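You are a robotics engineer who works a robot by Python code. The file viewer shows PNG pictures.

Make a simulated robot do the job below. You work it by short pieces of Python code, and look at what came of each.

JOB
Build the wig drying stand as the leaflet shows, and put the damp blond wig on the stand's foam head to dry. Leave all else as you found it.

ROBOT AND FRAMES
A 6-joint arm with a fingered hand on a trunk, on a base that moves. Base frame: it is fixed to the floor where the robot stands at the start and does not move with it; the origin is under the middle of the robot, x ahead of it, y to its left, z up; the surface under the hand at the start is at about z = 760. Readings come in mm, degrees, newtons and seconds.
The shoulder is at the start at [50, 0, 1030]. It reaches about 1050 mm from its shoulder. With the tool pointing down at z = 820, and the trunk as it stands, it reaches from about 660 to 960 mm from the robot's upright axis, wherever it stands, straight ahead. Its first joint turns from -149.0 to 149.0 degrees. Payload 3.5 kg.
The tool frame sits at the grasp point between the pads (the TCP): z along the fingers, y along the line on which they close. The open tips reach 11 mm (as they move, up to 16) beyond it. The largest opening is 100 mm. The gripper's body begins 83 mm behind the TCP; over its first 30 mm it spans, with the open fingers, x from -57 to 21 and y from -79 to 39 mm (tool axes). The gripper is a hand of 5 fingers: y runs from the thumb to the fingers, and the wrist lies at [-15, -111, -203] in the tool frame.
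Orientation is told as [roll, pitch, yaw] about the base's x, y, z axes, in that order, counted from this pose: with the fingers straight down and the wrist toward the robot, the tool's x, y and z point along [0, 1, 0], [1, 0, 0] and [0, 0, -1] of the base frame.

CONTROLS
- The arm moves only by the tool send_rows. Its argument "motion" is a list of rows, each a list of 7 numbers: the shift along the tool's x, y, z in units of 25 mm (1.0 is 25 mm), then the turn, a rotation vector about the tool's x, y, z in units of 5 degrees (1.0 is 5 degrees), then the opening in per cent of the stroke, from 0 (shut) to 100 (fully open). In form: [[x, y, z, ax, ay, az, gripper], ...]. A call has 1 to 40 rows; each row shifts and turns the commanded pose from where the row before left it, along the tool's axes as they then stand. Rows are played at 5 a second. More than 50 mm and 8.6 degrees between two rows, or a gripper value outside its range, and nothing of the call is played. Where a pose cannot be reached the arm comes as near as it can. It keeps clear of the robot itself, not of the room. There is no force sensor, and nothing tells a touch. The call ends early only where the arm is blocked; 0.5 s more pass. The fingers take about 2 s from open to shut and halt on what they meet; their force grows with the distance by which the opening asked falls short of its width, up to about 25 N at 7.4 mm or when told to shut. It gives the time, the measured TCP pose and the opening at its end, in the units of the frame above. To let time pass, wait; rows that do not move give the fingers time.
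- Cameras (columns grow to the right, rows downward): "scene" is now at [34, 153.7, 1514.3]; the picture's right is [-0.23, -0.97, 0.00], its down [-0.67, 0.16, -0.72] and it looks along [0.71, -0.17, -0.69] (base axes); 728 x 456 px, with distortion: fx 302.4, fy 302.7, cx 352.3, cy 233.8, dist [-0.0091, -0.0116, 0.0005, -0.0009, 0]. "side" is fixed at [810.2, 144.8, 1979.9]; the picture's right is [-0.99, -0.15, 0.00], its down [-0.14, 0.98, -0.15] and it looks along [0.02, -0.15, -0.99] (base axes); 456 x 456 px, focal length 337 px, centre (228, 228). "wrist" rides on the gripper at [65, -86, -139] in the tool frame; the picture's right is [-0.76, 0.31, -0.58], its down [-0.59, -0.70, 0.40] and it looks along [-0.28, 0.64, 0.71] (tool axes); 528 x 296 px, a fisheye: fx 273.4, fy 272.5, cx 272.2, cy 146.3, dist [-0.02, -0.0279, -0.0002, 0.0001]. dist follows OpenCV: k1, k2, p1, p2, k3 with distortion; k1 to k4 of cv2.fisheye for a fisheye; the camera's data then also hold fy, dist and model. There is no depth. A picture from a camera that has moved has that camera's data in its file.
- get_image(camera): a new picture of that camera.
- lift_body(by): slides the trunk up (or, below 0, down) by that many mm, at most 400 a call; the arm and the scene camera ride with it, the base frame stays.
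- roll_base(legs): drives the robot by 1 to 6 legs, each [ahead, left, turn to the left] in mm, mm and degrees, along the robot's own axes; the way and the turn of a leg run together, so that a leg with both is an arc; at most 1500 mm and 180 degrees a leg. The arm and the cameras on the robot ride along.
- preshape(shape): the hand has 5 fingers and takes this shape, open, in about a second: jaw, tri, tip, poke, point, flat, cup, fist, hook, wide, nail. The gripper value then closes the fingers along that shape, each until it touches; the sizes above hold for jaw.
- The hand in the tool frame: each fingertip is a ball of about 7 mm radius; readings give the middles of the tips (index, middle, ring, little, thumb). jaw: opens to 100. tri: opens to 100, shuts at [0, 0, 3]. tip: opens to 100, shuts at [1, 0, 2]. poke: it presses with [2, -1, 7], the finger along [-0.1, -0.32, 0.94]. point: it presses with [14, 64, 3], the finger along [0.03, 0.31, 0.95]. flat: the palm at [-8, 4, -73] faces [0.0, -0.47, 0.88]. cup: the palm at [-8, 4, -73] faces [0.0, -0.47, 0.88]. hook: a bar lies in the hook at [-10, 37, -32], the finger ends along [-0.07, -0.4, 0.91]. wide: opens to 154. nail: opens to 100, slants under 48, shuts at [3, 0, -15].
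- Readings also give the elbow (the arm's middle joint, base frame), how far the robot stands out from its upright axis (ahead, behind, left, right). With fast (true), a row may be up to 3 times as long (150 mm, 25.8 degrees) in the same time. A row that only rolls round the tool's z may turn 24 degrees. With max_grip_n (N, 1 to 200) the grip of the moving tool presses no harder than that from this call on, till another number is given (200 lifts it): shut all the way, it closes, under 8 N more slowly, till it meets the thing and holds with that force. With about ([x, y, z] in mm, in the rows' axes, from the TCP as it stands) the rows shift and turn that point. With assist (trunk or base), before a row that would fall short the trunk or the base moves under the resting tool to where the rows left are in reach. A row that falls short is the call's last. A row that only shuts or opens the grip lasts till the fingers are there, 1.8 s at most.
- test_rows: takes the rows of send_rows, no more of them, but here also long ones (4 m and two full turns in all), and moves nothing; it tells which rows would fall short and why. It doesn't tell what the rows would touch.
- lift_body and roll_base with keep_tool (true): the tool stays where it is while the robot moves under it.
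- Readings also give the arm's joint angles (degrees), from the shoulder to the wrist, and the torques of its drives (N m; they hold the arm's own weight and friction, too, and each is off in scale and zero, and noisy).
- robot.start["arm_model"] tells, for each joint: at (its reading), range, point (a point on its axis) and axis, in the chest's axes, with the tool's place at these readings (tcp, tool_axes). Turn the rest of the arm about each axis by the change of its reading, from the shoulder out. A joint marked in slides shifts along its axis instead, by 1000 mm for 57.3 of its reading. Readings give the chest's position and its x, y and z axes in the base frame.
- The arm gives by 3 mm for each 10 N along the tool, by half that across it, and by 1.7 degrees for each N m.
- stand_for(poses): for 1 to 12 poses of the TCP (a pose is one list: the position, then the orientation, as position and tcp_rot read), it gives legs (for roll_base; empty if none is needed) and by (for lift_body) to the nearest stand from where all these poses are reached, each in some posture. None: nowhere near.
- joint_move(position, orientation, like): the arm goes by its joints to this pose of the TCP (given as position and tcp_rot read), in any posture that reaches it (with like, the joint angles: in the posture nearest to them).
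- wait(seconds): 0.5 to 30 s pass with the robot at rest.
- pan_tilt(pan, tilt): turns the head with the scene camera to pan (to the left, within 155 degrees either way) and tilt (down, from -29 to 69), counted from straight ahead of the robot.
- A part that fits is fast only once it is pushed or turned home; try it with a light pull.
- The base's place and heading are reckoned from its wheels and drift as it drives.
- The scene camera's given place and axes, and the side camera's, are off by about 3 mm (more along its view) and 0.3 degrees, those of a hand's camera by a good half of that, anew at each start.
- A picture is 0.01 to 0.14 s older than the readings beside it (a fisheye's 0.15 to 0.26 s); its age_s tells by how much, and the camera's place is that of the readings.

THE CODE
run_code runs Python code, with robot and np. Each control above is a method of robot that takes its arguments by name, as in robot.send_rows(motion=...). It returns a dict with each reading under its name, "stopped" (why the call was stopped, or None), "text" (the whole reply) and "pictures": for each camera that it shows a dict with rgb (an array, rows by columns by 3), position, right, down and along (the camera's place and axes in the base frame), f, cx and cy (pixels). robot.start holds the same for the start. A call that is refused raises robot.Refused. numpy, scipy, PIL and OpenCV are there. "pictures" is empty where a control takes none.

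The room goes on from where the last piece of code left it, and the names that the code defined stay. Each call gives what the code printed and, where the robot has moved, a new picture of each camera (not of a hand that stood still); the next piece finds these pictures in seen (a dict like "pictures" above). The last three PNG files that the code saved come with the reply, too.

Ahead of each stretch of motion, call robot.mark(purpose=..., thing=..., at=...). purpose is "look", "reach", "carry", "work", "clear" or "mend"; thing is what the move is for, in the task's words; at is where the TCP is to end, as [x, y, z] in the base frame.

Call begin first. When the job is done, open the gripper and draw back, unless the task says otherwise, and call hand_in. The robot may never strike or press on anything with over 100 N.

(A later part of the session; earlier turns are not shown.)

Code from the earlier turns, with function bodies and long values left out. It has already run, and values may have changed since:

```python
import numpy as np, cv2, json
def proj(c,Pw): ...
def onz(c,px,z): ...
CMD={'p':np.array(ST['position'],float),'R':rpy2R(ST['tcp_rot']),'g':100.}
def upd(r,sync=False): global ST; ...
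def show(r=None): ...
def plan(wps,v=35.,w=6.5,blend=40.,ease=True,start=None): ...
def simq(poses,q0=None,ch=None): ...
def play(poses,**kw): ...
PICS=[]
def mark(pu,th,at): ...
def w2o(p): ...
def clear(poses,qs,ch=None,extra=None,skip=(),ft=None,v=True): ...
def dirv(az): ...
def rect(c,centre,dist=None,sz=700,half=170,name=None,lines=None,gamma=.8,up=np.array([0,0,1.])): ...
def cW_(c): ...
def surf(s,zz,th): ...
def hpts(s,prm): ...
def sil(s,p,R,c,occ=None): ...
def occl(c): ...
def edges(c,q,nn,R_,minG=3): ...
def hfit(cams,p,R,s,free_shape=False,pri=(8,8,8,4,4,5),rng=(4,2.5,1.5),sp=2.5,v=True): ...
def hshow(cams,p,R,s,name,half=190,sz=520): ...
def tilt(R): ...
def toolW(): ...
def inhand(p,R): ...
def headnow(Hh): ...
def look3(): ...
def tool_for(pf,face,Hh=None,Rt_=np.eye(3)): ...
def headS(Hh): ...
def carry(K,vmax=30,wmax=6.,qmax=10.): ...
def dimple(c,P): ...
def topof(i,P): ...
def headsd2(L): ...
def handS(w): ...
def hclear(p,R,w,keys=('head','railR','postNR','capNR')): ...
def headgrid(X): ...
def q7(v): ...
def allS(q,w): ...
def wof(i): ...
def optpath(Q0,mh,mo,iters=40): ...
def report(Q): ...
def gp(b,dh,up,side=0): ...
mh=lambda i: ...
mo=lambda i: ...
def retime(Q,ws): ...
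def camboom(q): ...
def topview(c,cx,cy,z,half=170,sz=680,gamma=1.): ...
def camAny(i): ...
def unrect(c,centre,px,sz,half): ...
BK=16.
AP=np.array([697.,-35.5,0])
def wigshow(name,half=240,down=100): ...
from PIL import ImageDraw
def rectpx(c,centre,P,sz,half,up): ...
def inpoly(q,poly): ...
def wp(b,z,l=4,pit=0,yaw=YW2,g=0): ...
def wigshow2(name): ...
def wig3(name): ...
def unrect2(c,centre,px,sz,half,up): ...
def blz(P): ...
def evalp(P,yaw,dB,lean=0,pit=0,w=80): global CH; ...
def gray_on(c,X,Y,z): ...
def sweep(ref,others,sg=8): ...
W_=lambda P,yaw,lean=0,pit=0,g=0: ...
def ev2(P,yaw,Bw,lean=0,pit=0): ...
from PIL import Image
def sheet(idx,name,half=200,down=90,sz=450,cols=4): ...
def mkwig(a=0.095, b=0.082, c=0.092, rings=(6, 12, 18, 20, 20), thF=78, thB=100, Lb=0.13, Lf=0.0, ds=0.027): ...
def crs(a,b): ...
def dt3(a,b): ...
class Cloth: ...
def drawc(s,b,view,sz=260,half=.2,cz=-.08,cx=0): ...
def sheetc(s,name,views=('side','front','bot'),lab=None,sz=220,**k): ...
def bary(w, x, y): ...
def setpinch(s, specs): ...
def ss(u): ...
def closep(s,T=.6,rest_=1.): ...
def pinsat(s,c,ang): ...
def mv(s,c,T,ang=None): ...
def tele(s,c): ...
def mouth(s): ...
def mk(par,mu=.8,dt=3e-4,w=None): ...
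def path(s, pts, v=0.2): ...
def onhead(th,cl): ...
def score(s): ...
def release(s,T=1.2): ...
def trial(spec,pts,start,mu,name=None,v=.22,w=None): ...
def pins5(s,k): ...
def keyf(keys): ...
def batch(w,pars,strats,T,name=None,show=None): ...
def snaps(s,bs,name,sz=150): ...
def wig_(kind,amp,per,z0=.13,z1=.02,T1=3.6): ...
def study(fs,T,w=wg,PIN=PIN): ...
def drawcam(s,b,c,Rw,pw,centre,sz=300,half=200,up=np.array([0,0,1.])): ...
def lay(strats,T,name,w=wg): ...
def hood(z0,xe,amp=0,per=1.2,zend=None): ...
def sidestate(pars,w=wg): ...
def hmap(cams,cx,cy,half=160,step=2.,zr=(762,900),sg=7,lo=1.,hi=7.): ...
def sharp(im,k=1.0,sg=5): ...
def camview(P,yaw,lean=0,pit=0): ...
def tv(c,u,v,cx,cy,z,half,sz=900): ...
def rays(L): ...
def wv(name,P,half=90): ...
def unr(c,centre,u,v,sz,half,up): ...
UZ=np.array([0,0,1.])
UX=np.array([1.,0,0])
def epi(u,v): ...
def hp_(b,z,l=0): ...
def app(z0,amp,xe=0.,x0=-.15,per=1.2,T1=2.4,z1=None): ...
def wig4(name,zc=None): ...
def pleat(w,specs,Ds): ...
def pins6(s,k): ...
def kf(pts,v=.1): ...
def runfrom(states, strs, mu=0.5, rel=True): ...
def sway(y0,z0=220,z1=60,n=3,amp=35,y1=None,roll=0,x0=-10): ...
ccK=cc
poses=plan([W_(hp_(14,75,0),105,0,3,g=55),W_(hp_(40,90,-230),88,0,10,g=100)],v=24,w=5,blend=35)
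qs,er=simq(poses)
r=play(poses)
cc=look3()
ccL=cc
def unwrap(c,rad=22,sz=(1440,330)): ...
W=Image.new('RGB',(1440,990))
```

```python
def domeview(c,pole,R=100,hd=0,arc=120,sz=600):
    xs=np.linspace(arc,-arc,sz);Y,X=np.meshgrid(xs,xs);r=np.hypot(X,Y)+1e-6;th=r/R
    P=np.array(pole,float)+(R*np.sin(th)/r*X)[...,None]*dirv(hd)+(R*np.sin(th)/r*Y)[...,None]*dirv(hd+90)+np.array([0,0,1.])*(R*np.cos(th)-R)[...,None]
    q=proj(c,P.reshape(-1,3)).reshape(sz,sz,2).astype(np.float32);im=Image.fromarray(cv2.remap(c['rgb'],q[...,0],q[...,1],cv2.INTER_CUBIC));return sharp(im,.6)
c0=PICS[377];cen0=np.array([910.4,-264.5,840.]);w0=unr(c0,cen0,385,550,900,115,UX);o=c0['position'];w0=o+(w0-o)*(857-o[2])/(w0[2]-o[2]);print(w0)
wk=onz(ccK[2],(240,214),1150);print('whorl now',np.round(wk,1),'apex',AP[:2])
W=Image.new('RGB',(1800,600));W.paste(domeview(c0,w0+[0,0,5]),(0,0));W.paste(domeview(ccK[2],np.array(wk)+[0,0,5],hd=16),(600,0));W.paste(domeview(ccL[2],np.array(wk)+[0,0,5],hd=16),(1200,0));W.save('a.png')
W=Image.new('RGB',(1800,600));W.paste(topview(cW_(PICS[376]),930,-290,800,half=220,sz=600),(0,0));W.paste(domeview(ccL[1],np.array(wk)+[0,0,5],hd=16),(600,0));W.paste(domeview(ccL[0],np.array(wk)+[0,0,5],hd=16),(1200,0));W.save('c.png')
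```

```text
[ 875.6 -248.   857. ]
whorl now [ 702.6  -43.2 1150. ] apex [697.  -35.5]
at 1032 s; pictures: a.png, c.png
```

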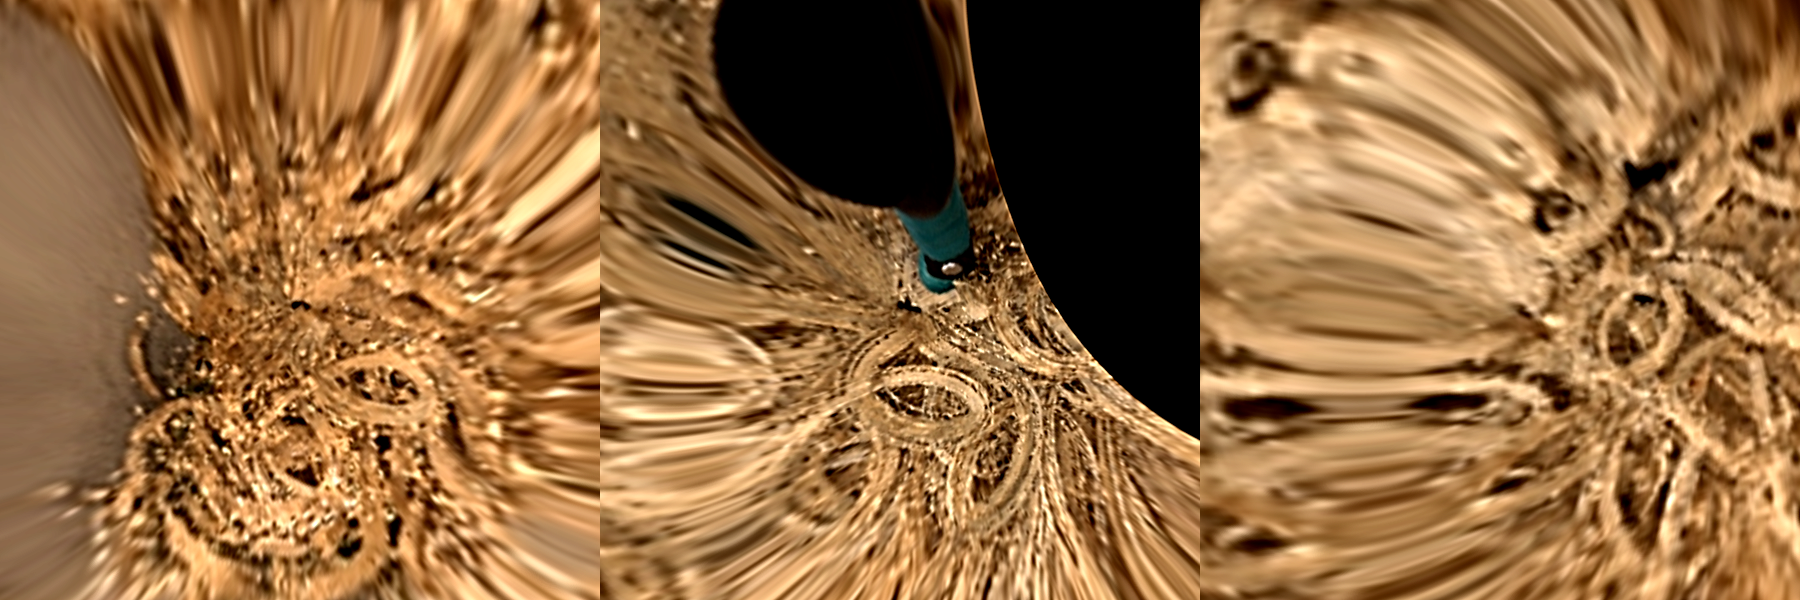

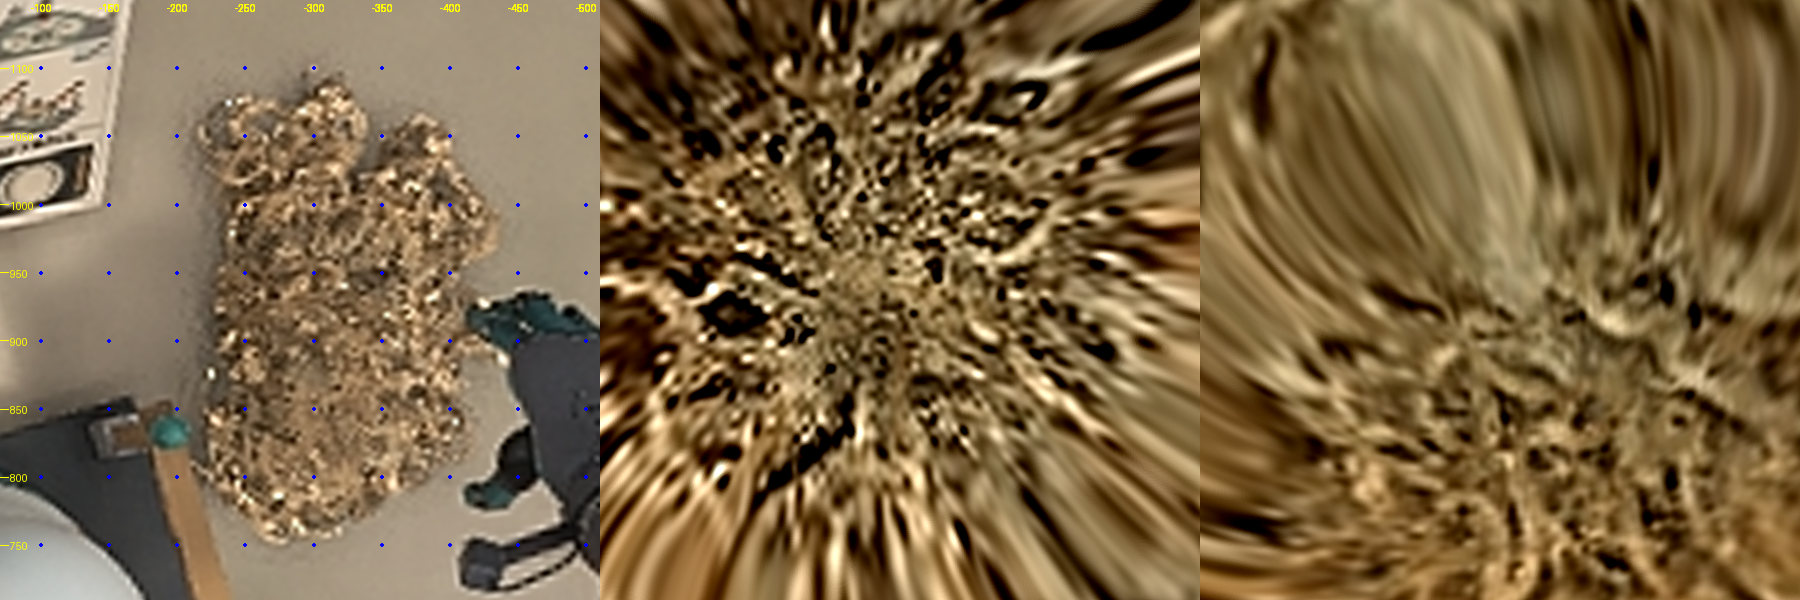

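```python
Pe=np.array([760,-440,1200.])
poses=plan([W_(Pe,60,0,10,g=100)],v=30,w=6)
qs,er=simq(poses);print(len(poses),er.max(),min(camboom(q) for q in qs),np.round(qs[-1]));clear(poses,qs)
mark('clear','hand, away from the wig and stand',w2o(Pe))
if er.max()<1e-3 and min(camboom(q) for q in qs)>72 and qs[:,3].min()>0.5:
    r=play(poses)
r=robot.wait(seconds=15);upd(r)
cc=look3()
W=Image.new('RGB',(1800,900))
for j,c_ in enumerate((ccL,cc)):
    W.paste(rect(c_[0],np.r_[AP[:2],1000],sz=450,half=260,gamma=1.),(450*j,0));W.paste(rect(c_[1],np.r_[AP[:2],1000],sz=450,half=260,gamma=1.,up=dirv(16)),(450*j,450))
W.paste(rect(cc[2],np.r_[AP[:2],980],sz=900,half=270,gamma=1.),(900,0));W.save('a.png')
for k in (0,1):
    a,b=[np.asarray(rect(c_[k],np.r_[AP[:2],1090],sz=200,half=90,gamma=1.,up=dirv(16) if k else UZ)).astype(np.float32).mean(2) for c_ in (ccL,cc)]
    print('shift mm',np.round(np.array(cv2.phaseCorrelate(a,b)[0])*.9,1),'corr',np.corrcoef(a.ravel(),b.ravel())[0,1].round(2))
```

```text
9 21.173113483182856 78 [ -8. 112.   0.   0.  36. -83. -48.]
clear {}
shift mm [-0.1  0.1] corr 0.99
shift mm [ 0. -0.] corr 1.0
at 1047 s; pictures: scene, wrist, side, a.png
```

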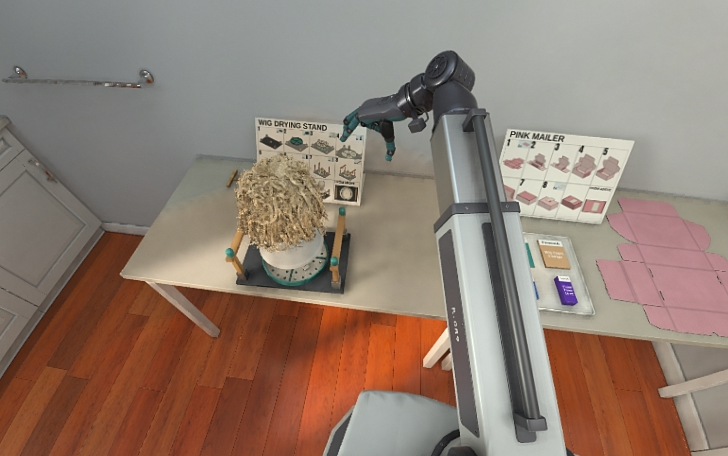

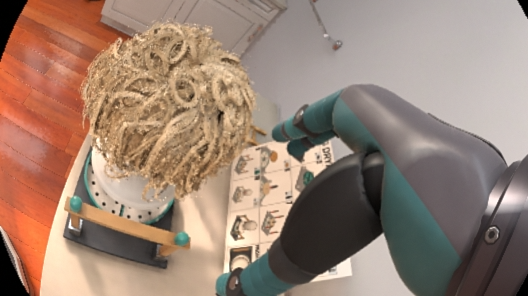

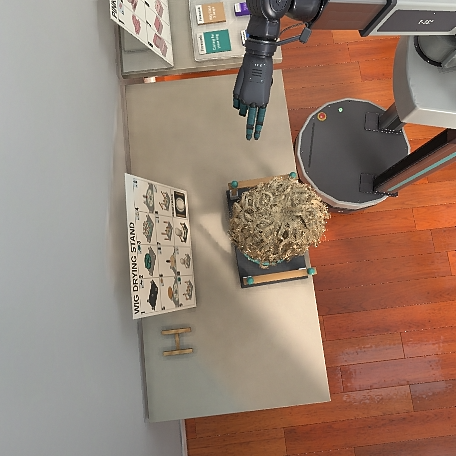

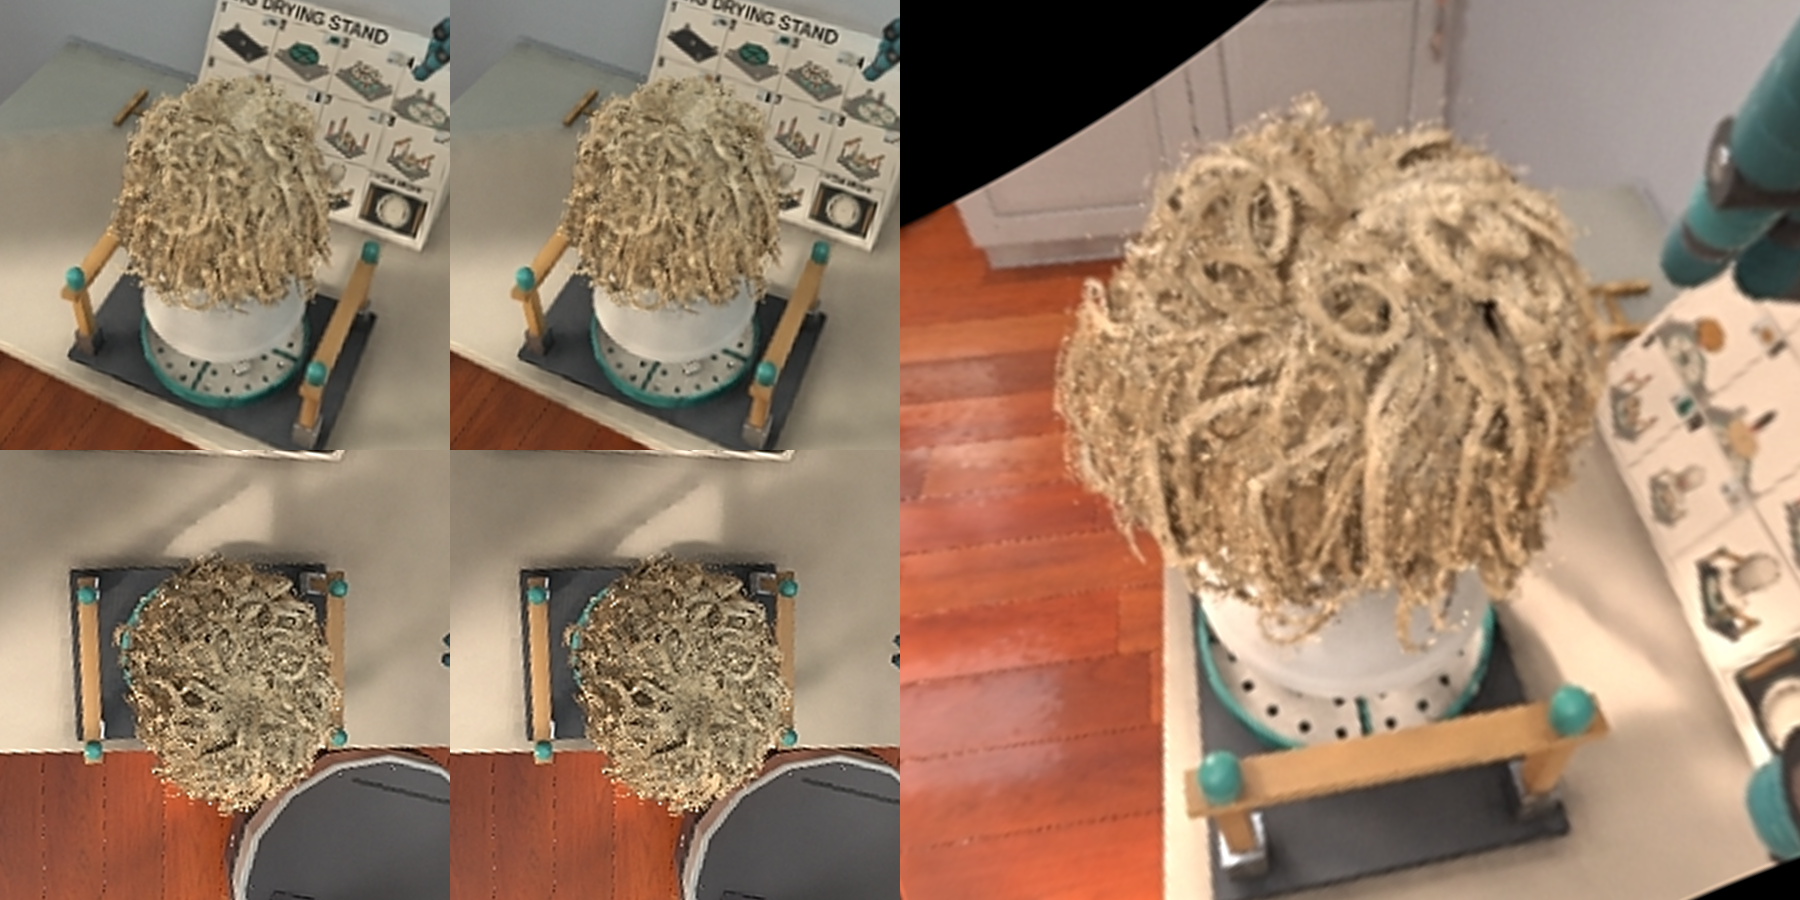

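```python
Pe=np.array([850,-410,1230.])
poses=plan([W_(Pe,70,0,10,g=100)],v=30,w=6)
qs,er=simq(poses);print(len(poses),er.max(),min(camboom(q) for q in qs),np.round(qs[-1]));clear(poses,qs)
mark('clear','hand, away from the wig and stand',w2o(Pe))
if er.max()<1e-3 and min(camboom(q) for q in qs)>72:r=play(poses)
cc=look3()
s0=[p for p in PICS if p['cam']=='side'][0]
W=Image.new('RGB',(1824,912));W.paste(Image.fromarray(s0['rgb']).resize((912,912),Image.BICUBIC),(0,0));W.paste(Image.fromarray(cc[1]['rgb']).resize((912,912),Image.BICUBIC),(912,0));W.save('a.png')
```

```text
8 1.0433672046886048e-11 78 [ -9. 111.   0.   5.  40. -85. -56.]
clear {}
t 1049.7 stop None pos [ 867.1 -362.5 1231.7] rot [0.2, -10.1, 74.3] w 99.8 | err [-3.2  2.7  1.7] [ 0.1  0.2 -0.1] q [-8.5, 110.8, 0.0, 5.2, 40.3, -85.1, -55.2] base [274.1, -633.7, 4.3] chz 1209.3
at 1050 s; pictures: scene, wrist, side, a.png
```

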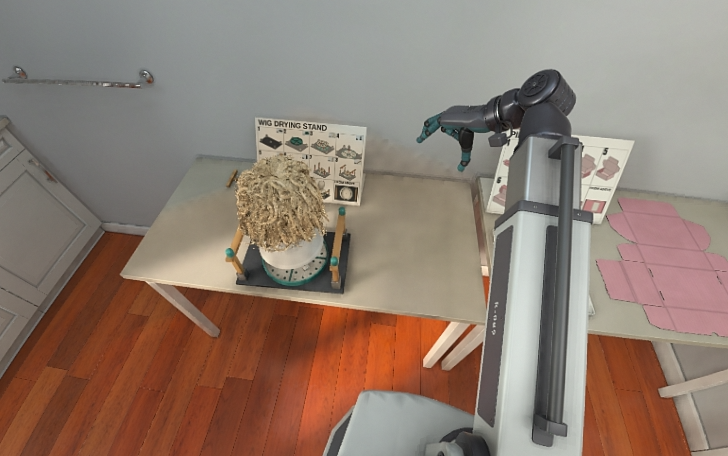

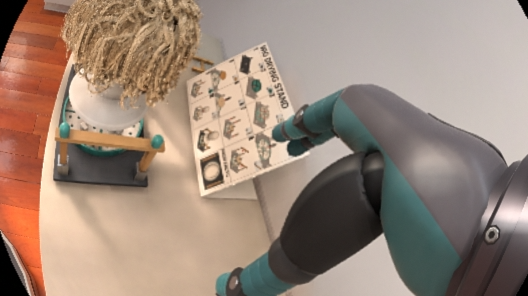

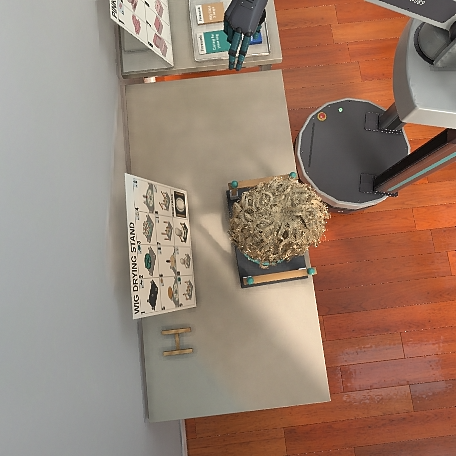

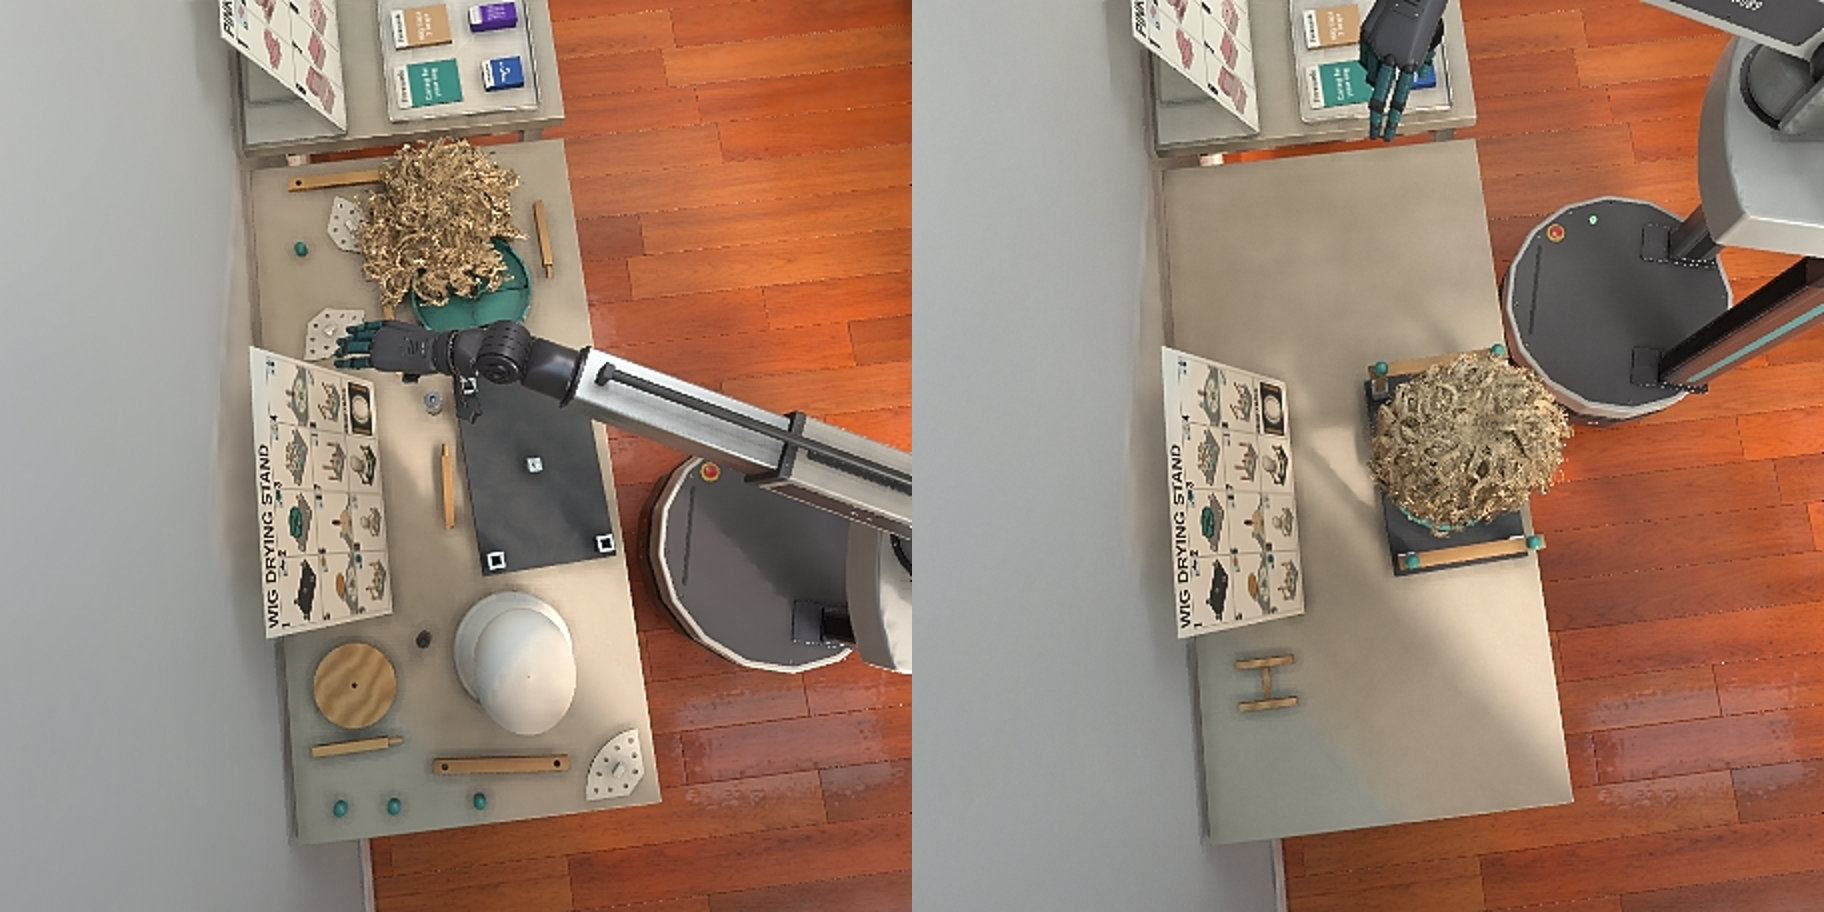

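Request:
hand_in()

```text
Handed in.
```

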